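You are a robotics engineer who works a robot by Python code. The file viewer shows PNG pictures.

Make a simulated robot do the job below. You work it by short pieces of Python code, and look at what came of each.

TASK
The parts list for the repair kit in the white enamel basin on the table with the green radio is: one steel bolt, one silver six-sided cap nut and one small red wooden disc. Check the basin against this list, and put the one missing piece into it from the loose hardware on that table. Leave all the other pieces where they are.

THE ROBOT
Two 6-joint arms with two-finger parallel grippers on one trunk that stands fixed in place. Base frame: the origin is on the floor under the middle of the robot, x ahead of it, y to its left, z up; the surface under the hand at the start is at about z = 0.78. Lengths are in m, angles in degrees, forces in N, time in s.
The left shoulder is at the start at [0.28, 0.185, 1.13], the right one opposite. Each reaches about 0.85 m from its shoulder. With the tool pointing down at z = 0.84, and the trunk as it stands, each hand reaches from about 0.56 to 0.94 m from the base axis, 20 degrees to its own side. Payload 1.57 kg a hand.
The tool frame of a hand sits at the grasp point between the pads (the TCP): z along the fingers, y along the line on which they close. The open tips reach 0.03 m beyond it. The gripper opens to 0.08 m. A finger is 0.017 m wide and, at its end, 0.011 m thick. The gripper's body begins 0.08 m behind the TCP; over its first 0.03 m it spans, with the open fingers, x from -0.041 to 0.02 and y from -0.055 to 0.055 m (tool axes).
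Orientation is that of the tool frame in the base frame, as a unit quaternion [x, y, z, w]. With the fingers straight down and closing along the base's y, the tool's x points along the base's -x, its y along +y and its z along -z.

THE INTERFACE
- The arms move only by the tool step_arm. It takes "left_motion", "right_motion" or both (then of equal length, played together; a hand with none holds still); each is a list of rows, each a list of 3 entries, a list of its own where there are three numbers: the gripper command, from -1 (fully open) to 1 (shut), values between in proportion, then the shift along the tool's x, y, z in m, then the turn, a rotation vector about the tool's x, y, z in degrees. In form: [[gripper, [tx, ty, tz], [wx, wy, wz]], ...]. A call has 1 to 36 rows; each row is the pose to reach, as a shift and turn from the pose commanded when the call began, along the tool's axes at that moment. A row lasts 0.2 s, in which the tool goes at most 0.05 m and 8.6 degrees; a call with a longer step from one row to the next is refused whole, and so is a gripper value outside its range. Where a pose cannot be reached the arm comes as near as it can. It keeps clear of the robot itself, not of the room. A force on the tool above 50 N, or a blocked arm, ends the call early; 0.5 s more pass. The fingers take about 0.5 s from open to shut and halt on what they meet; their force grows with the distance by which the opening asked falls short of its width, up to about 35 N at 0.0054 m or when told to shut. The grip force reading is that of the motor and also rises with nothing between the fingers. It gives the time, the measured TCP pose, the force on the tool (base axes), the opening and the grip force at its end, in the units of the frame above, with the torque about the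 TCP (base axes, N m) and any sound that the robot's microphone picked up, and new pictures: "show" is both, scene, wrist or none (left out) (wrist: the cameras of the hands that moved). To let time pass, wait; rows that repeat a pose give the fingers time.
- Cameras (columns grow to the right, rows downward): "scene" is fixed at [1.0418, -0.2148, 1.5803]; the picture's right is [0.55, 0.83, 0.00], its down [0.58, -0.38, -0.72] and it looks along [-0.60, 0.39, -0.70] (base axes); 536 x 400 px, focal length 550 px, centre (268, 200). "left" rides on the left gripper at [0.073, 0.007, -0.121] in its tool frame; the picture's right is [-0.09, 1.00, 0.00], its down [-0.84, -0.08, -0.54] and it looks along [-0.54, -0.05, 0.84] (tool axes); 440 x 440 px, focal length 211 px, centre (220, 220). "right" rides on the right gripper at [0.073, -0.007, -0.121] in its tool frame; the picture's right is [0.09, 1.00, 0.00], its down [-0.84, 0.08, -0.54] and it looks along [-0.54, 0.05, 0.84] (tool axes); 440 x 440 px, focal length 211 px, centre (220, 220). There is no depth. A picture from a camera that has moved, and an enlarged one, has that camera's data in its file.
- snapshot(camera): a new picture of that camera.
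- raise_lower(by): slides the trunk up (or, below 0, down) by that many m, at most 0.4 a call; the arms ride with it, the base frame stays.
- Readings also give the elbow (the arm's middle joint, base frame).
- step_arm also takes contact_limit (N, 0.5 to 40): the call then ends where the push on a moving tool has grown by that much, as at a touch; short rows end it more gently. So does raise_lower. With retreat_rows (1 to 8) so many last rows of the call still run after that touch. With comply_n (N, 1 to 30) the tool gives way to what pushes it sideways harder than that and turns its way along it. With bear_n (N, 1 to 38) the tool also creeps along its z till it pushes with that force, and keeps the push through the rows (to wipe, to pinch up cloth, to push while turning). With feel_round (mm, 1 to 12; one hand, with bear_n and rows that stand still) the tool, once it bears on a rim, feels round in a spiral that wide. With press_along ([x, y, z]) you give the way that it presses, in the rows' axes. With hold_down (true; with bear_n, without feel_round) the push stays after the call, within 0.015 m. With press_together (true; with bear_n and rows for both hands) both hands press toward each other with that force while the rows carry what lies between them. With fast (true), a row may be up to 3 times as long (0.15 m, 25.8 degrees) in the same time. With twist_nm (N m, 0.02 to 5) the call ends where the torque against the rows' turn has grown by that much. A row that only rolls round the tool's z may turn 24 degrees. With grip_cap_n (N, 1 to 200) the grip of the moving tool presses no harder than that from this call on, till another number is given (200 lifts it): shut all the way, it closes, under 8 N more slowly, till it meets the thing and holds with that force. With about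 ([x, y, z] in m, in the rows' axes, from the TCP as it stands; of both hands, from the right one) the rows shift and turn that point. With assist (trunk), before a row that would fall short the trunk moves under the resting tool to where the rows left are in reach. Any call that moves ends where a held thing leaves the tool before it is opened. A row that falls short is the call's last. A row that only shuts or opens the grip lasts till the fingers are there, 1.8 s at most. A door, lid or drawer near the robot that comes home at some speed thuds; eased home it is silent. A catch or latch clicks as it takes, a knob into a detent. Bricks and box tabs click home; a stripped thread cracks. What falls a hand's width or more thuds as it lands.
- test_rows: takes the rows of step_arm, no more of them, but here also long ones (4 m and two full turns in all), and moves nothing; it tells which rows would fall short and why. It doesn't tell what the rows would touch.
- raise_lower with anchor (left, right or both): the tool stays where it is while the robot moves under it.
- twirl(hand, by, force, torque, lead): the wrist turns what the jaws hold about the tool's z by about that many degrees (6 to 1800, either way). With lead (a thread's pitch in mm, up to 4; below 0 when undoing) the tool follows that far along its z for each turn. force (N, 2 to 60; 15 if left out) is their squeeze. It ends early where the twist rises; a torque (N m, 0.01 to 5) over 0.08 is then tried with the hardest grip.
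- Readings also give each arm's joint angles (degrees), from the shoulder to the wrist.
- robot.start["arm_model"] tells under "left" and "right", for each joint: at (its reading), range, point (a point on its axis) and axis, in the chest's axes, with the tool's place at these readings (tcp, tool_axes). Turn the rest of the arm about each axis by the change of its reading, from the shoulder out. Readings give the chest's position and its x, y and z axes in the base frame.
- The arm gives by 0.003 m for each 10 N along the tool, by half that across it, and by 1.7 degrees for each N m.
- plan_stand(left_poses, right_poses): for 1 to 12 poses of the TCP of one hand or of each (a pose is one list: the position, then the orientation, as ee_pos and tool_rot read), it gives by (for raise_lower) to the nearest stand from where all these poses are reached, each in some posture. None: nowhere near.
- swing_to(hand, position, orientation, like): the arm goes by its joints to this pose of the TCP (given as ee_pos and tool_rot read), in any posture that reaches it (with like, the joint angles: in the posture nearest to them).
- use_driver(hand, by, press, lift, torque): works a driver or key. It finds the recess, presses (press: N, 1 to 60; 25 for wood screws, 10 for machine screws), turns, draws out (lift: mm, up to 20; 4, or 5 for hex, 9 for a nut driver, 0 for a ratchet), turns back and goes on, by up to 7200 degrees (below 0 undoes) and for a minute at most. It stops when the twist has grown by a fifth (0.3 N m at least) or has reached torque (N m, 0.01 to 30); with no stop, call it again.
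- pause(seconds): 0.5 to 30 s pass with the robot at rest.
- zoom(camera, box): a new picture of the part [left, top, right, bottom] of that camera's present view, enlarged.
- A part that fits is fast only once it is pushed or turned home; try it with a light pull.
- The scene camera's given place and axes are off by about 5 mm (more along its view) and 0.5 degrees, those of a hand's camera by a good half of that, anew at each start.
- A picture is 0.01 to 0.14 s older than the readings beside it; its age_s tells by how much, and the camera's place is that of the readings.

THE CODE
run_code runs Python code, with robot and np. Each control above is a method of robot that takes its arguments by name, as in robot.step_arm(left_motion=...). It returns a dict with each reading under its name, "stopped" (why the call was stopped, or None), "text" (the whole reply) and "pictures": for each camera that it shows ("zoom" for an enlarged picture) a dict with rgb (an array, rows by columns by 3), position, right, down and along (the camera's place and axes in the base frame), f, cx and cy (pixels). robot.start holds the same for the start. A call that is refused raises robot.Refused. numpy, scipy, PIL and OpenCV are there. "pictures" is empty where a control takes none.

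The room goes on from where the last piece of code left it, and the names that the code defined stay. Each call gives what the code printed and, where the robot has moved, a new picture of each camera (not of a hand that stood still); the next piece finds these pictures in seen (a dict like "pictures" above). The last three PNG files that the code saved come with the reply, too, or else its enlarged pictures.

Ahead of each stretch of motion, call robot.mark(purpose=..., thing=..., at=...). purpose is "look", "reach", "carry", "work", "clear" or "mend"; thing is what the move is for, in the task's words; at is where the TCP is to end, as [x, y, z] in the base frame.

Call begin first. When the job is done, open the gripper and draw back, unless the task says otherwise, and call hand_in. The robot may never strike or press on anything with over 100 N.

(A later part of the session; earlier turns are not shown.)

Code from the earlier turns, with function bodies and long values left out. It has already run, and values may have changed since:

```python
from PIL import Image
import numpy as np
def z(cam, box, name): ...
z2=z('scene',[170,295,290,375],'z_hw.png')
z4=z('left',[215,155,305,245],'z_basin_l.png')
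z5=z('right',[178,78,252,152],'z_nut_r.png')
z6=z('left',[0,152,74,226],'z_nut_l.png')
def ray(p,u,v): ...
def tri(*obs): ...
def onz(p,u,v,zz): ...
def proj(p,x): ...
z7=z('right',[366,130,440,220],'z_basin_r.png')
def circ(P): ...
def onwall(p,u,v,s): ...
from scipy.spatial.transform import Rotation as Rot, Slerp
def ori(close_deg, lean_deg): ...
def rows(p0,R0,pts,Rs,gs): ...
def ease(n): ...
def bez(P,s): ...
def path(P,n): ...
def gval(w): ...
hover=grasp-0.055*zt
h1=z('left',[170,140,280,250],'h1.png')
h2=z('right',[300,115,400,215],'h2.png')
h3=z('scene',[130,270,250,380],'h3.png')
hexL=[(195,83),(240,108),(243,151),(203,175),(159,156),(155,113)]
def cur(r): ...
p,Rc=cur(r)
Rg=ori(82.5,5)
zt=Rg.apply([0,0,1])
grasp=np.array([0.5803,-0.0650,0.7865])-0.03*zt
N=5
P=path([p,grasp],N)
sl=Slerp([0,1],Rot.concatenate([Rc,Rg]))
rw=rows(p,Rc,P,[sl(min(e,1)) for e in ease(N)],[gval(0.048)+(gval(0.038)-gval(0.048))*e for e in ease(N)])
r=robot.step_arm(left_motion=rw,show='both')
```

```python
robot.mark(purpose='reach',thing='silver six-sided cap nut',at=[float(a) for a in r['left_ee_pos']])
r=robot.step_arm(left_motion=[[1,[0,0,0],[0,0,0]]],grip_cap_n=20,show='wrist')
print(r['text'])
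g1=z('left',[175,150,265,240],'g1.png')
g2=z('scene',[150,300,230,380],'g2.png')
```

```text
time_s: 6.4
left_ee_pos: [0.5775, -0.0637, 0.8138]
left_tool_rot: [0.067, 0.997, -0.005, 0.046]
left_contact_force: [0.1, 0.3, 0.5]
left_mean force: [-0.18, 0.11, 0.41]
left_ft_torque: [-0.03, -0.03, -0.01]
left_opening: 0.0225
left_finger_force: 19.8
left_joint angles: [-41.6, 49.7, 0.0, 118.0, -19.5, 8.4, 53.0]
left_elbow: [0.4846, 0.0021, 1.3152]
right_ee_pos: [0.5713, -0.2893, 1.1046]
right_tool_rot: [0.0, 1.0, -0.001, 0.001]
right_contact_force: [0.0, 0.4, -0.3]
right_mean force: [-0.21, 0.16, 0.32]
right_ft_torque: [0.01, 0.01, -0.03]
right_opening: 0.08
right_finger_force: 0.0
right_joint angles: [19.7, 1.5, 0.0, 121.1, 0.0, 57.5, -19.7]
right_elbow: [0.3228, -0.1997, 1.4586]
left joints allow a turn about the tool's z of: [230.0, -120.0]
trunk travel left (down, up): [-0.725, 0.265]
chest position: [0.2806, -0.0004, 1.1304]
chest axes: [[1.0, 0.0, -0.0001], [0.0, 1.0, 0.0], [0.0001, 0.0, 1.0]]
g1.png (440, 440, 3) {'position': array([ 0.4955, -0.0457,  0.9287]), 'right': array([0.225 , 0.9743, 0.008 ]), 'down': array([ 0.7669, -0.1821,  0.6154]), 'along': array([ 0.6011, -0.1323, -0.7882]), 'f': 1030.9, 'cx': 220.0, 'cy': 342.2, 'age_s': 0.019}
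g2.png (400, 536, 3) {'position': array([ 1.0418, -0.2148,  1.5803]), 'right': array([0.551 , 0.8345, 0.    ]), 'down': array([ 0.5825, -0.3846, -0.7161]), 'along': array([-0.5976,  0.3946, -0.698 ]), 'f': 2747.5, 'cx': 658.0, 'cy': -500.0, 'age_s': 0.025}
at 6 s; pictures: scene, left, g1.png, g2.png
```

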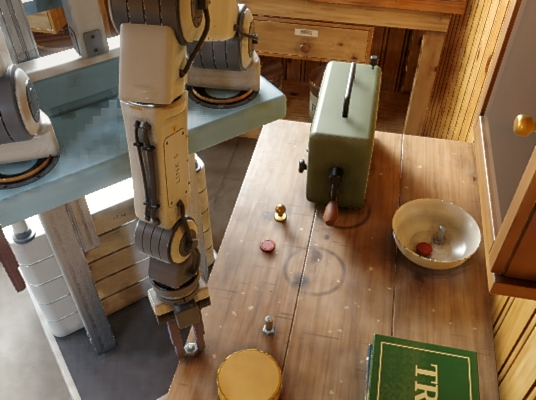

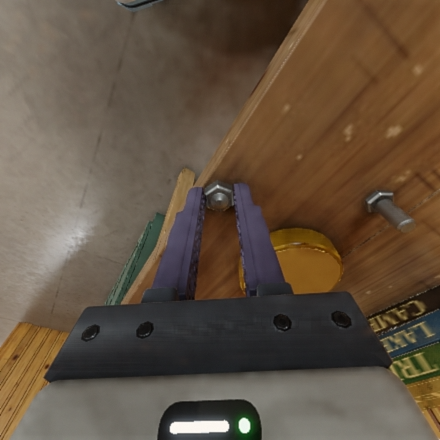

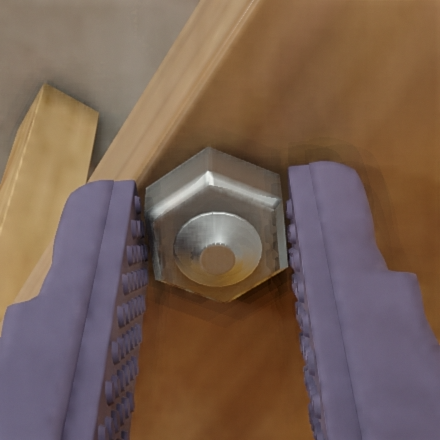

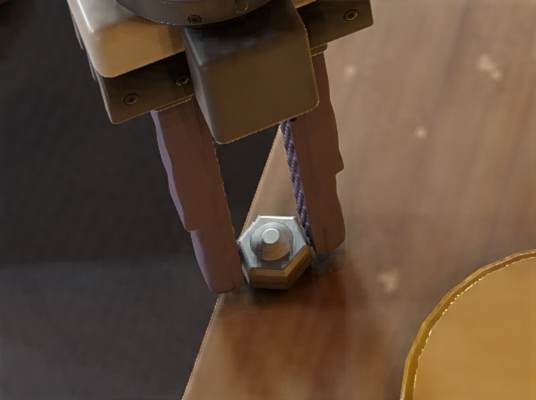

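```python
p,Rc=cur(r); zg=p[2]
Rp=ori(85,5); zt=Rp.apply([0,0,1])
place=np.array([0.611,0.420,0.787])-0.03*zt
hov2=place-0.06*zt
N=18
P=path([p,p+[-0.005,0,0.13],[0.575,0.0,0.93],[0.585,0.36,0.93],hov2+[-0.008,0,0.09],hov2],N)
sl=Slerp([0,1],Rot.concatenate([Rc,Rp]))
rw=rows(p,Rc,P,[sl(min(e,1)) for e in ease(N)],[1]*N)
print(P.round(3),np.linalg.norm(np.diff(np.vstack([p,P]),axis=0),axis=1).max())
tt=robot.test_rows(left_motion=rw)['text'];print(tt)
if 'every row is in reach' in tt:
    robot.mark(purpose='carry',thing='silver six-sided cap nut',at=[float(a) for a in place])
    r=robot.step_arm(left_motion=rw,show='both')
    print(r['text'])
    b1=z('left',[150,110,290,250],'b1.png')
    b2=z('scene',[380,170,490,280],'b2.png')
```

```text
[[ 0.577 -0.063  0.832]
 [ 0.576 -0.059  0.855]
 [ 0.575 -0.048  0.879]
 [ 0.575 -0.025  0.898]
 [ 0.576  0.007  0.911]
 [ 0.577  0.043  0.92 ]
 [ 0.578  0.082  0.925]
 [ 0.58   0.122  0.929]
 [ 0.581  0.164  0.932]
 [ 0.583  0.205  0.934]
 [ 0.585  0.246  0.935]
 [ 0.587  0.285  0.935]
 [ 0.589  0.322  0.935]
 [ 0.592  0.356  0.932]
 [ 0.595  0.386  0.927]
 [ 0.598  0.409  0.915]
 [ 0.601  0.419  0.895]
 [ 0.603  0.421  0.877]] 0.04147622871364622
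every row is in reach
time_s: 10.6
left_ee_pos: [0.6031, 0.4202, 0.878]
left_tool_rot: [0.046, 0.998, -0.001, 0.045]
left_contact_force: [-0.3, -0.1, -0.3]
left_ft_torque: [0.04, -0.02, -0.01]
left_opening: 0.0224
left_finger_force: 19.1
left_joint angles: [37.9, 40.6, 0.0, 116.9, 10.9, 19.0, -53.4]
left_elbow: [0.4704, 0.3344, 1.3566]
right_ee_pos: [0.5713, -0.2891, 1.1047]
right_tool_rot: [0.0, 1.0, -0.001, 0.001]
right_contact_force: [-0.2, 0.7, -0.9]
right_ft_torque: [0.02, 0.02, -0.02]
right_opening: 0.08
right_finger_force: 0.0
right_joint angles: [19.7, 1.5, 0.0, 121.1, 0.0, 57.5, -19.8]
right_elbow: [0.3228, -0.1997, 1.4586]
left joints allow a turn about the tool's z of: [120.0, -220.0]
trunk travel left (down, up): [-0.725, 0.265]
chest position: [0.2806, -0.0003, 1.1304]
chest axes: [[1.0, 0.0001, -0.0001], [-0.0001, 1.0, 0.0], [0.0001, 0.0, 1.0]]
b1.png (440, 440, 3) {'position': array([0.5213, 0.4346, 0.9917]), 'right': array([0.1819, 0.9833, 0.0102]), 'down': array([ 0.7743, -0.1496,  0.6148]), 'along': array([ 0.606 , -0.104 , -0.7886]), 'f': 662.7, 'cx': 220.0, 'cy': 345.7, 'age_s': 0.022}
b2.png (400, 536, 3) {'position': array([ 1.0418, -0.2148,  1.5803]), 'right': array([0.551 , 0.8345, 0.    ]), 'down': array([ 0.5825, -0.3846, -0.7161]), 'along': array([-0.5976,  0.3946, -0.698 ]), 'f': 1998.2, 'cx': -339.3, 'cy': 109.1, 'age_s': 0.028}
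at 11 s; pictures: scene, left, b1.png, b2.png
```

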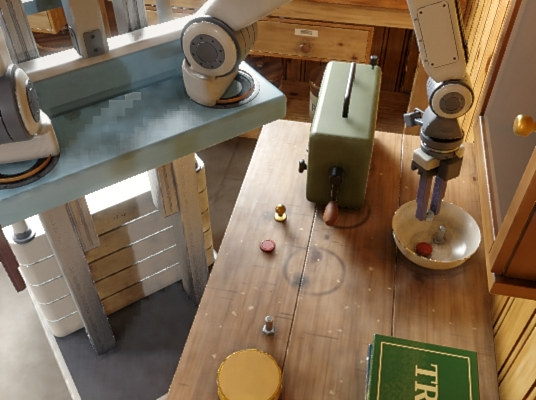

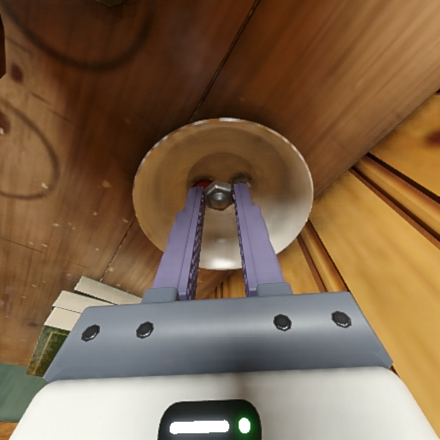

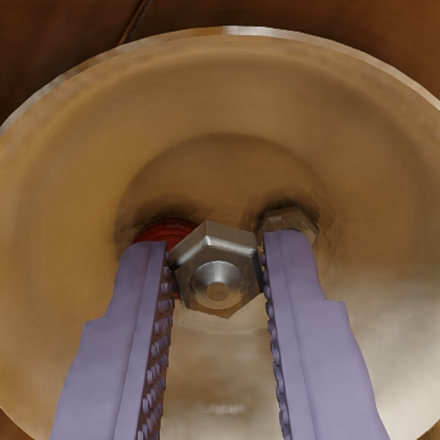

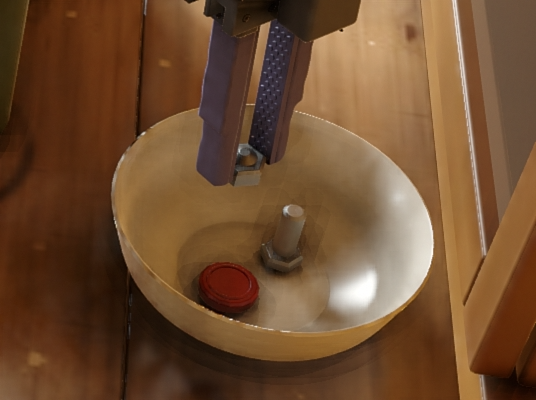

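```python
from PIL import ImageDraw
print('floor edge',[onz(b1,*q,0.786) for q in [(220,133),(160,150),(290,152),(125,195),(325,190)]])
print('floor',circ([onz(b1,*q,0.786) for q in [(220,133),(160,152),(290,154),(125,195),(325,190),(215,335)]]))
print('disc near',onz(b1,170,217,0.79),'bolt near',onz(b1,285,206,0.787))
print('disc',tri((z4,158,193),(z7,396,168)))
def draw(p,name,pts):
    im=Image.fromarray(p['rgb']).resize((p['rgb'].shape[1]*2,p['rgb'].shape[0]*2));d=ImageDraw.Draw(im)
    for poly,c in pts: d.line([tuple(2*proj(p,q)) for q in list(poly)+[poly[0]]],fill=c,width=2)
    im.save(name)
tip=np.array([0.613,0.420,0.786])
ring=[tip+[0.0125*np.cos(a),0.0125*np.sin(a),0] for a in np.radians(np.arange(-5,355,60))]
fs=[[tip+Rp.apply([x,sg*y,0]) for x,y in [(-.0085,.011),(.0085,.011),(.0085,.027),(-.0085,.027)]] for sg in (1,-1)]
for p_,nm in ((b1,'o1.png'),(z4,'o2.png')): draw(p_,nm,[(ring,'lime'),(fs[0],'cyan'),(fs[1],'cyan')])
```

```text
floor edge [array([0.5959, 0.4229, 0.786 ]), array([0.5977, 0.4031, 0.786 ]), array([0.6061, 0.4439, 0.786 ]), array([0.6106, 0.3879, 0.786 ]), array([0.6213, 0.4538, 0.786 ])]
floor (array([0.6356, 0.4173]), np.float64(0.0394), np.float64(0.0005))
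disc near [0.6194 0.4015 0.79  ] bolt near [0.6241 0.44   0.787 ]
disc (array([0.6345, 0.3967, 0.7953]), [0.0, 0.0])
at 11 s; pictures: o1.png, o2.png
```

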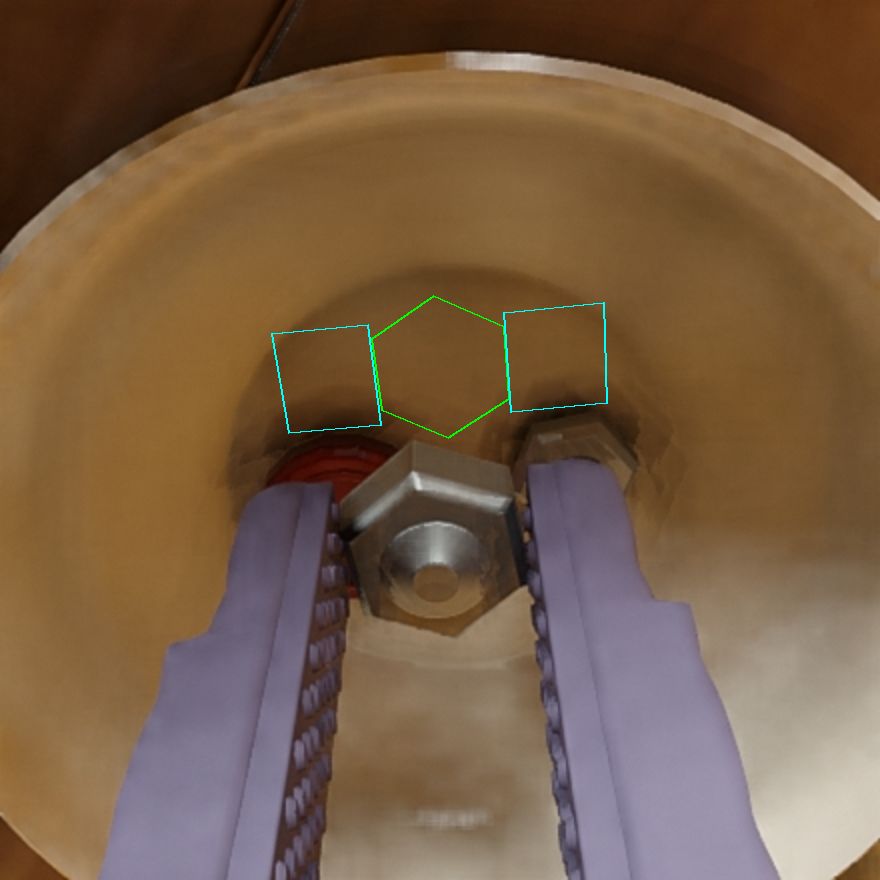

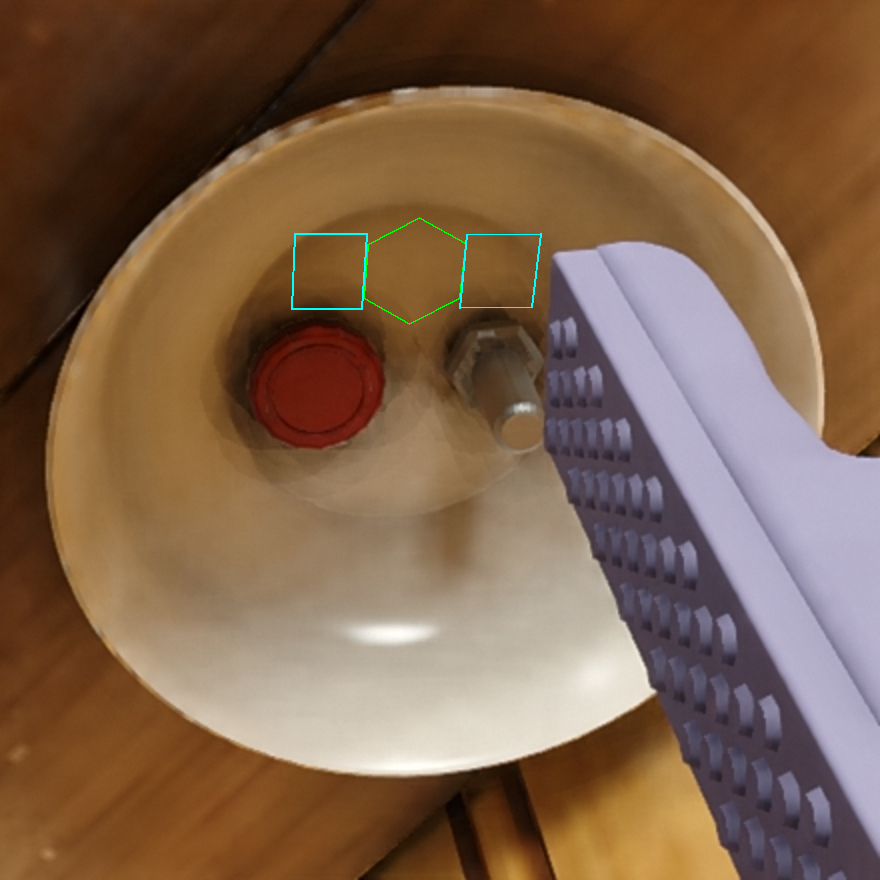

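```python
p,Rc=cur(r)
place=np.array([0.6115,0.4195,0.785])-0.03*zt
d=place-p; Ld=np.linalg.norm(d)
ss=[0.012,0.024,0.036,0.045,0.050]+list(np.linspace(0.053,Ld,7))
P=[p+d*s/Ld for s in ss]
rw=rows(p,Rc,P,[Rc]*len(P),[1]*len(P))
robot.mark(purpose='carry',thing='silver six-sided cap nut',at=[float(a) for a in place])
r=robot.step_arm(left_motion=rw,contact_limit=3,show='both')
print(place);print(r['text'])
b1=z('left',[160,130,280,250],'b1.png')
b2=z('scene',[386,185,486,285],'b2.png')
```

```text
[0.60889528 0.41972788 0.81488584]
time_s: 14.1
left_ee_pos: [0.6112, 0.4208, 0.8209]
left_tool_rot: [0.046, 0.998, -0.001, 0.045]
left_contact_force: [-0.8, 0.2, 1.2]
left_ft_torque: [0.05, 0.0, -0.02]
left_opening: 0.0224
left_finger_force: 18.3
left_joint angles: [37.5, 49.7, 0.0, 113.8, 15.7, 13.0, -57.9]
left_elbow: [0.4974, 0.3513, 1.3148]
right_ee_pos: [0.5712, -0.2892, 1.1045]
right_tool_rot: [0.0, 1.0, -0.001, 0.001]
right_contact_force: [0.6, -0.4, 0.0]
right_ft_torque: [0.02, 0.01, -0.04]
right_opening: 0.08
right_finger_force: 0.0
right_joint angles: [19.7, 1.5, 0.0, 121.1, 0.0, 57.5, -19.7]
right_elbow: [0.3228, -0.1997, 1.4586]
left joints allow a turn about the tool's z of: [110.0, -230.0]
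trunk travel left (down, up): [-0.725, 0.265]
chest position: [0.2806, -0.0003, 1.1304]
chest axes: [[1.0, 0.0, -0.0001], [0.0, 1.0, 0.0], [0.0001, 0.0, 1.0]]
stopped in row 10 (left hand): the force on the tool changed by as much as was asked; the commanded pose now lies on the row's line, as far along as the tool got
b1.png (440, 440, 3) {'position': array([0.5279, 0.4356, 0.937 ]), 'right': array([0.1832, 0.9831, 0.0101]), 'down': array([ 0.7734, -0.1504,  0.6158]), 'along': array([ 0.6069, -0.105 , -0.7878]), 'f': 773.1, 'cx': 220.0, 'cy': 330.0, 'age_s': 0.04}
b2.png (400, 536, 3) {'position': array([ 1.0418, -0.2148,  1.5803]), 'right': array([0.551 , 0.8345, 0.    ]), 'down': array([ 0.5825, -0.3846, -0.7161]), 'along': array([-0.5976,  0.3946, -0.698 ]), 'f': 2198.0, 'cx': -404.0, 'cy': 60.0, 'age_s': 0.046}
at 14 s; pictures: scene, left, b1.png, b2.png
```

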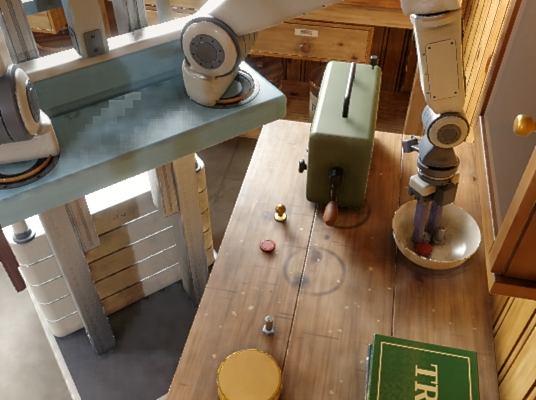

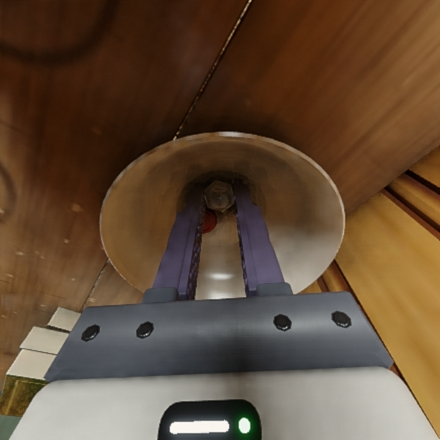

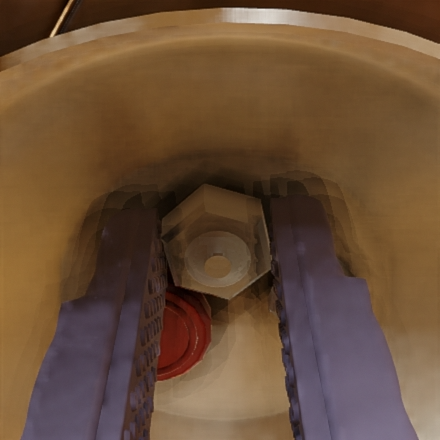

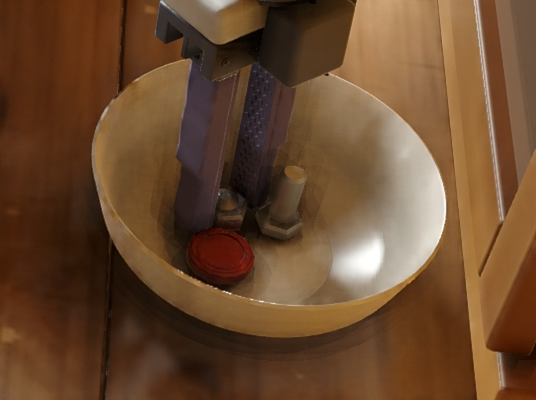

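```python
p,Rc=cur(r)
end=np.array([0.588,0.395,0.965])
N=8
P=path([p,p-0.07*zt,p-0.11*zt,end],N)
g0=gval(0.030)
gs=[g0 if q[2]<0.875 else None for q in P]
k=gs.count(None); gs=[g for g in gs if g is not None]+list(np.linspace(g0,-1,k+1)[1:])
rw=rows(p,Rc,[p,p,p]+list(P),[Rc]*(N+3),[g0]*3+gs)
print(P.round(3),np.round(gs,2))
robot.mark(purpose='clear',thing='silver six-sided cap nut',at=[float(a) for a in end])
r=robot.step_arm(left_motion=rw,show='both')
print(r['text'])
b1=z('left',[165,110,275,220],'b1.png')
b2=z('scene',[386,185,486,285],'b2.png')
b3=z('scene',[160,180,380,400],'b3.png')
```

```text
[[0.61  0.421 0.833]
 [0.609 0.421 0.851]
 [0.606 0.421 0.872]
 [0.604 0.419 0.896]
 [0.6   0.416 0.92 ]
 [0.596 0.409 0.94 ]
 [0.592 0.402 0.955]
 [0.588 0.395 0.965]] [ 0.25  0.25  0.25  0.   -0.25 -0.5  -0.75 -1.  ]
time_s: 17.0
left_ee_pos: [0.5861, 0.395, 0.9659]
left_tool_rot: [0.046, 0.998, -0.005, 0.044]
left_contact_force: [1.1, -0.2, 1.3]
left_ft_torque: [-0.03, 0.01, -0.02]
left_opening: 0.0801
left_finger_force: 0.0
left_joint angles: [36.6, 24.5, 0.0, 122.3, 7.3, 29.7, -48.0]
left_elbow: [0.4164, 0.2854, 1.4155]
right_ee_pos: [0.5713, -0.2892, 1.1046]
right_tool_rot: [0.0, 1.0, -0.001, 0.001]
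right_contact_force: [0.0, -1.1, -0.2]
right_ft_torque: [-0.01, 0.02, 0.02]
right_opening: 0.08
right_finger_force: 0.0
right_joint angles: [19.7, 1.5, 0.0, 121.0, 0.0, 57.5, -19.7]
right_elbow: [0.3228, -0.1997, 1.4586]
left joints allow a turn about the tool's z of: [120.0, -220.0]
trunk travel left (down, up): [-0.725, 0.265]
chest position: [0.2806, -0.0003, 1.1304]
chest axes: [[1.0, 0.0, -0.0001], [0.0, 1.0, 0.0], [0.0001, 0.0, 1.0]]
b1.png (440, 440, 3) {'position': array([0.5037, 0.4092, 1.08  ]), 'right': array([0.1812, 0.9834, 0.0051]), 'down': array([ 0.7746, -0.1458,  0.6154]), 'along': array([ 0.6059, -0.1076, -0.7882]), 'f': 843.4, 'cx': 220.0, 'cy': 440.0, 'age_s': 0.031}
b2.png (400, 536, 3) {'position': array([ 1.0418, -0.2148,  1.5803]), 'right': array([0.551 , 0.8345, 0.    ]), 'down': array([ 0.5825, -0.3846, -0.7161]), 'along': array([-0.5976,  0.3946, -0.698 ]), 'f': 2198.0, 'cx': -404.0, 'cy': 60.0, 'age_s': 0.037}
b3.png (400, 536, 3) {'position': array([ 1.0418, -0.2148,  1.5803]), 'right': array([0.551 , 0.8345, 0.    ]), 'down': array([ 0.5825, -0.3846, -0.7161]), 'along': array([-0.5976,  0.3946, -0.698 ]), 'f': 999.1, 'cx': 264.4, 'cy': 36.4, 'age_s': 0.037}
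at 17 s; pictures: scene, left, b1.png, b2.png, b3.png
```

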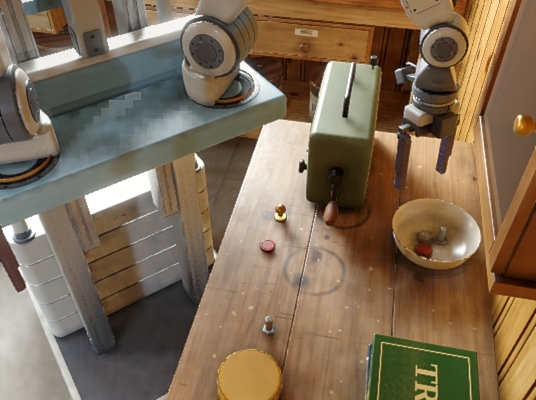

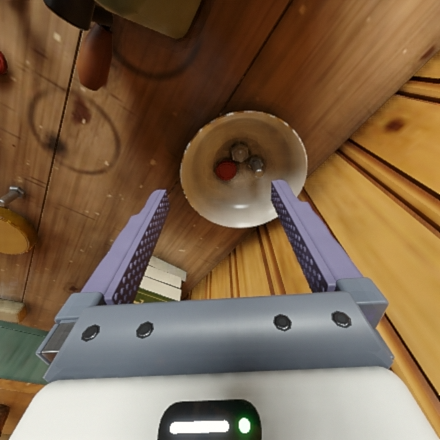

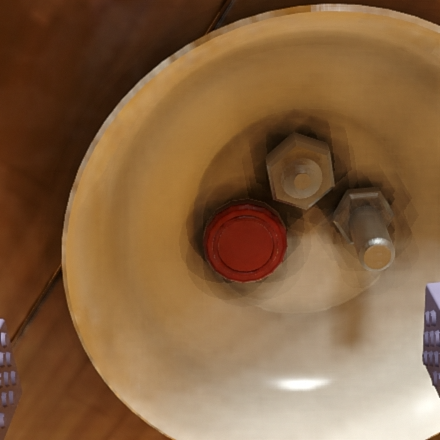

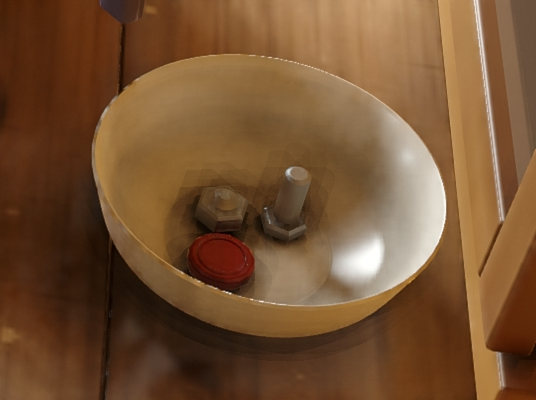

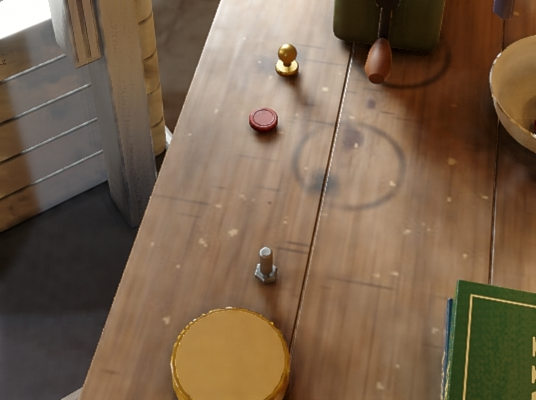

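Request:
hand_in()

```text
Handed in.
```

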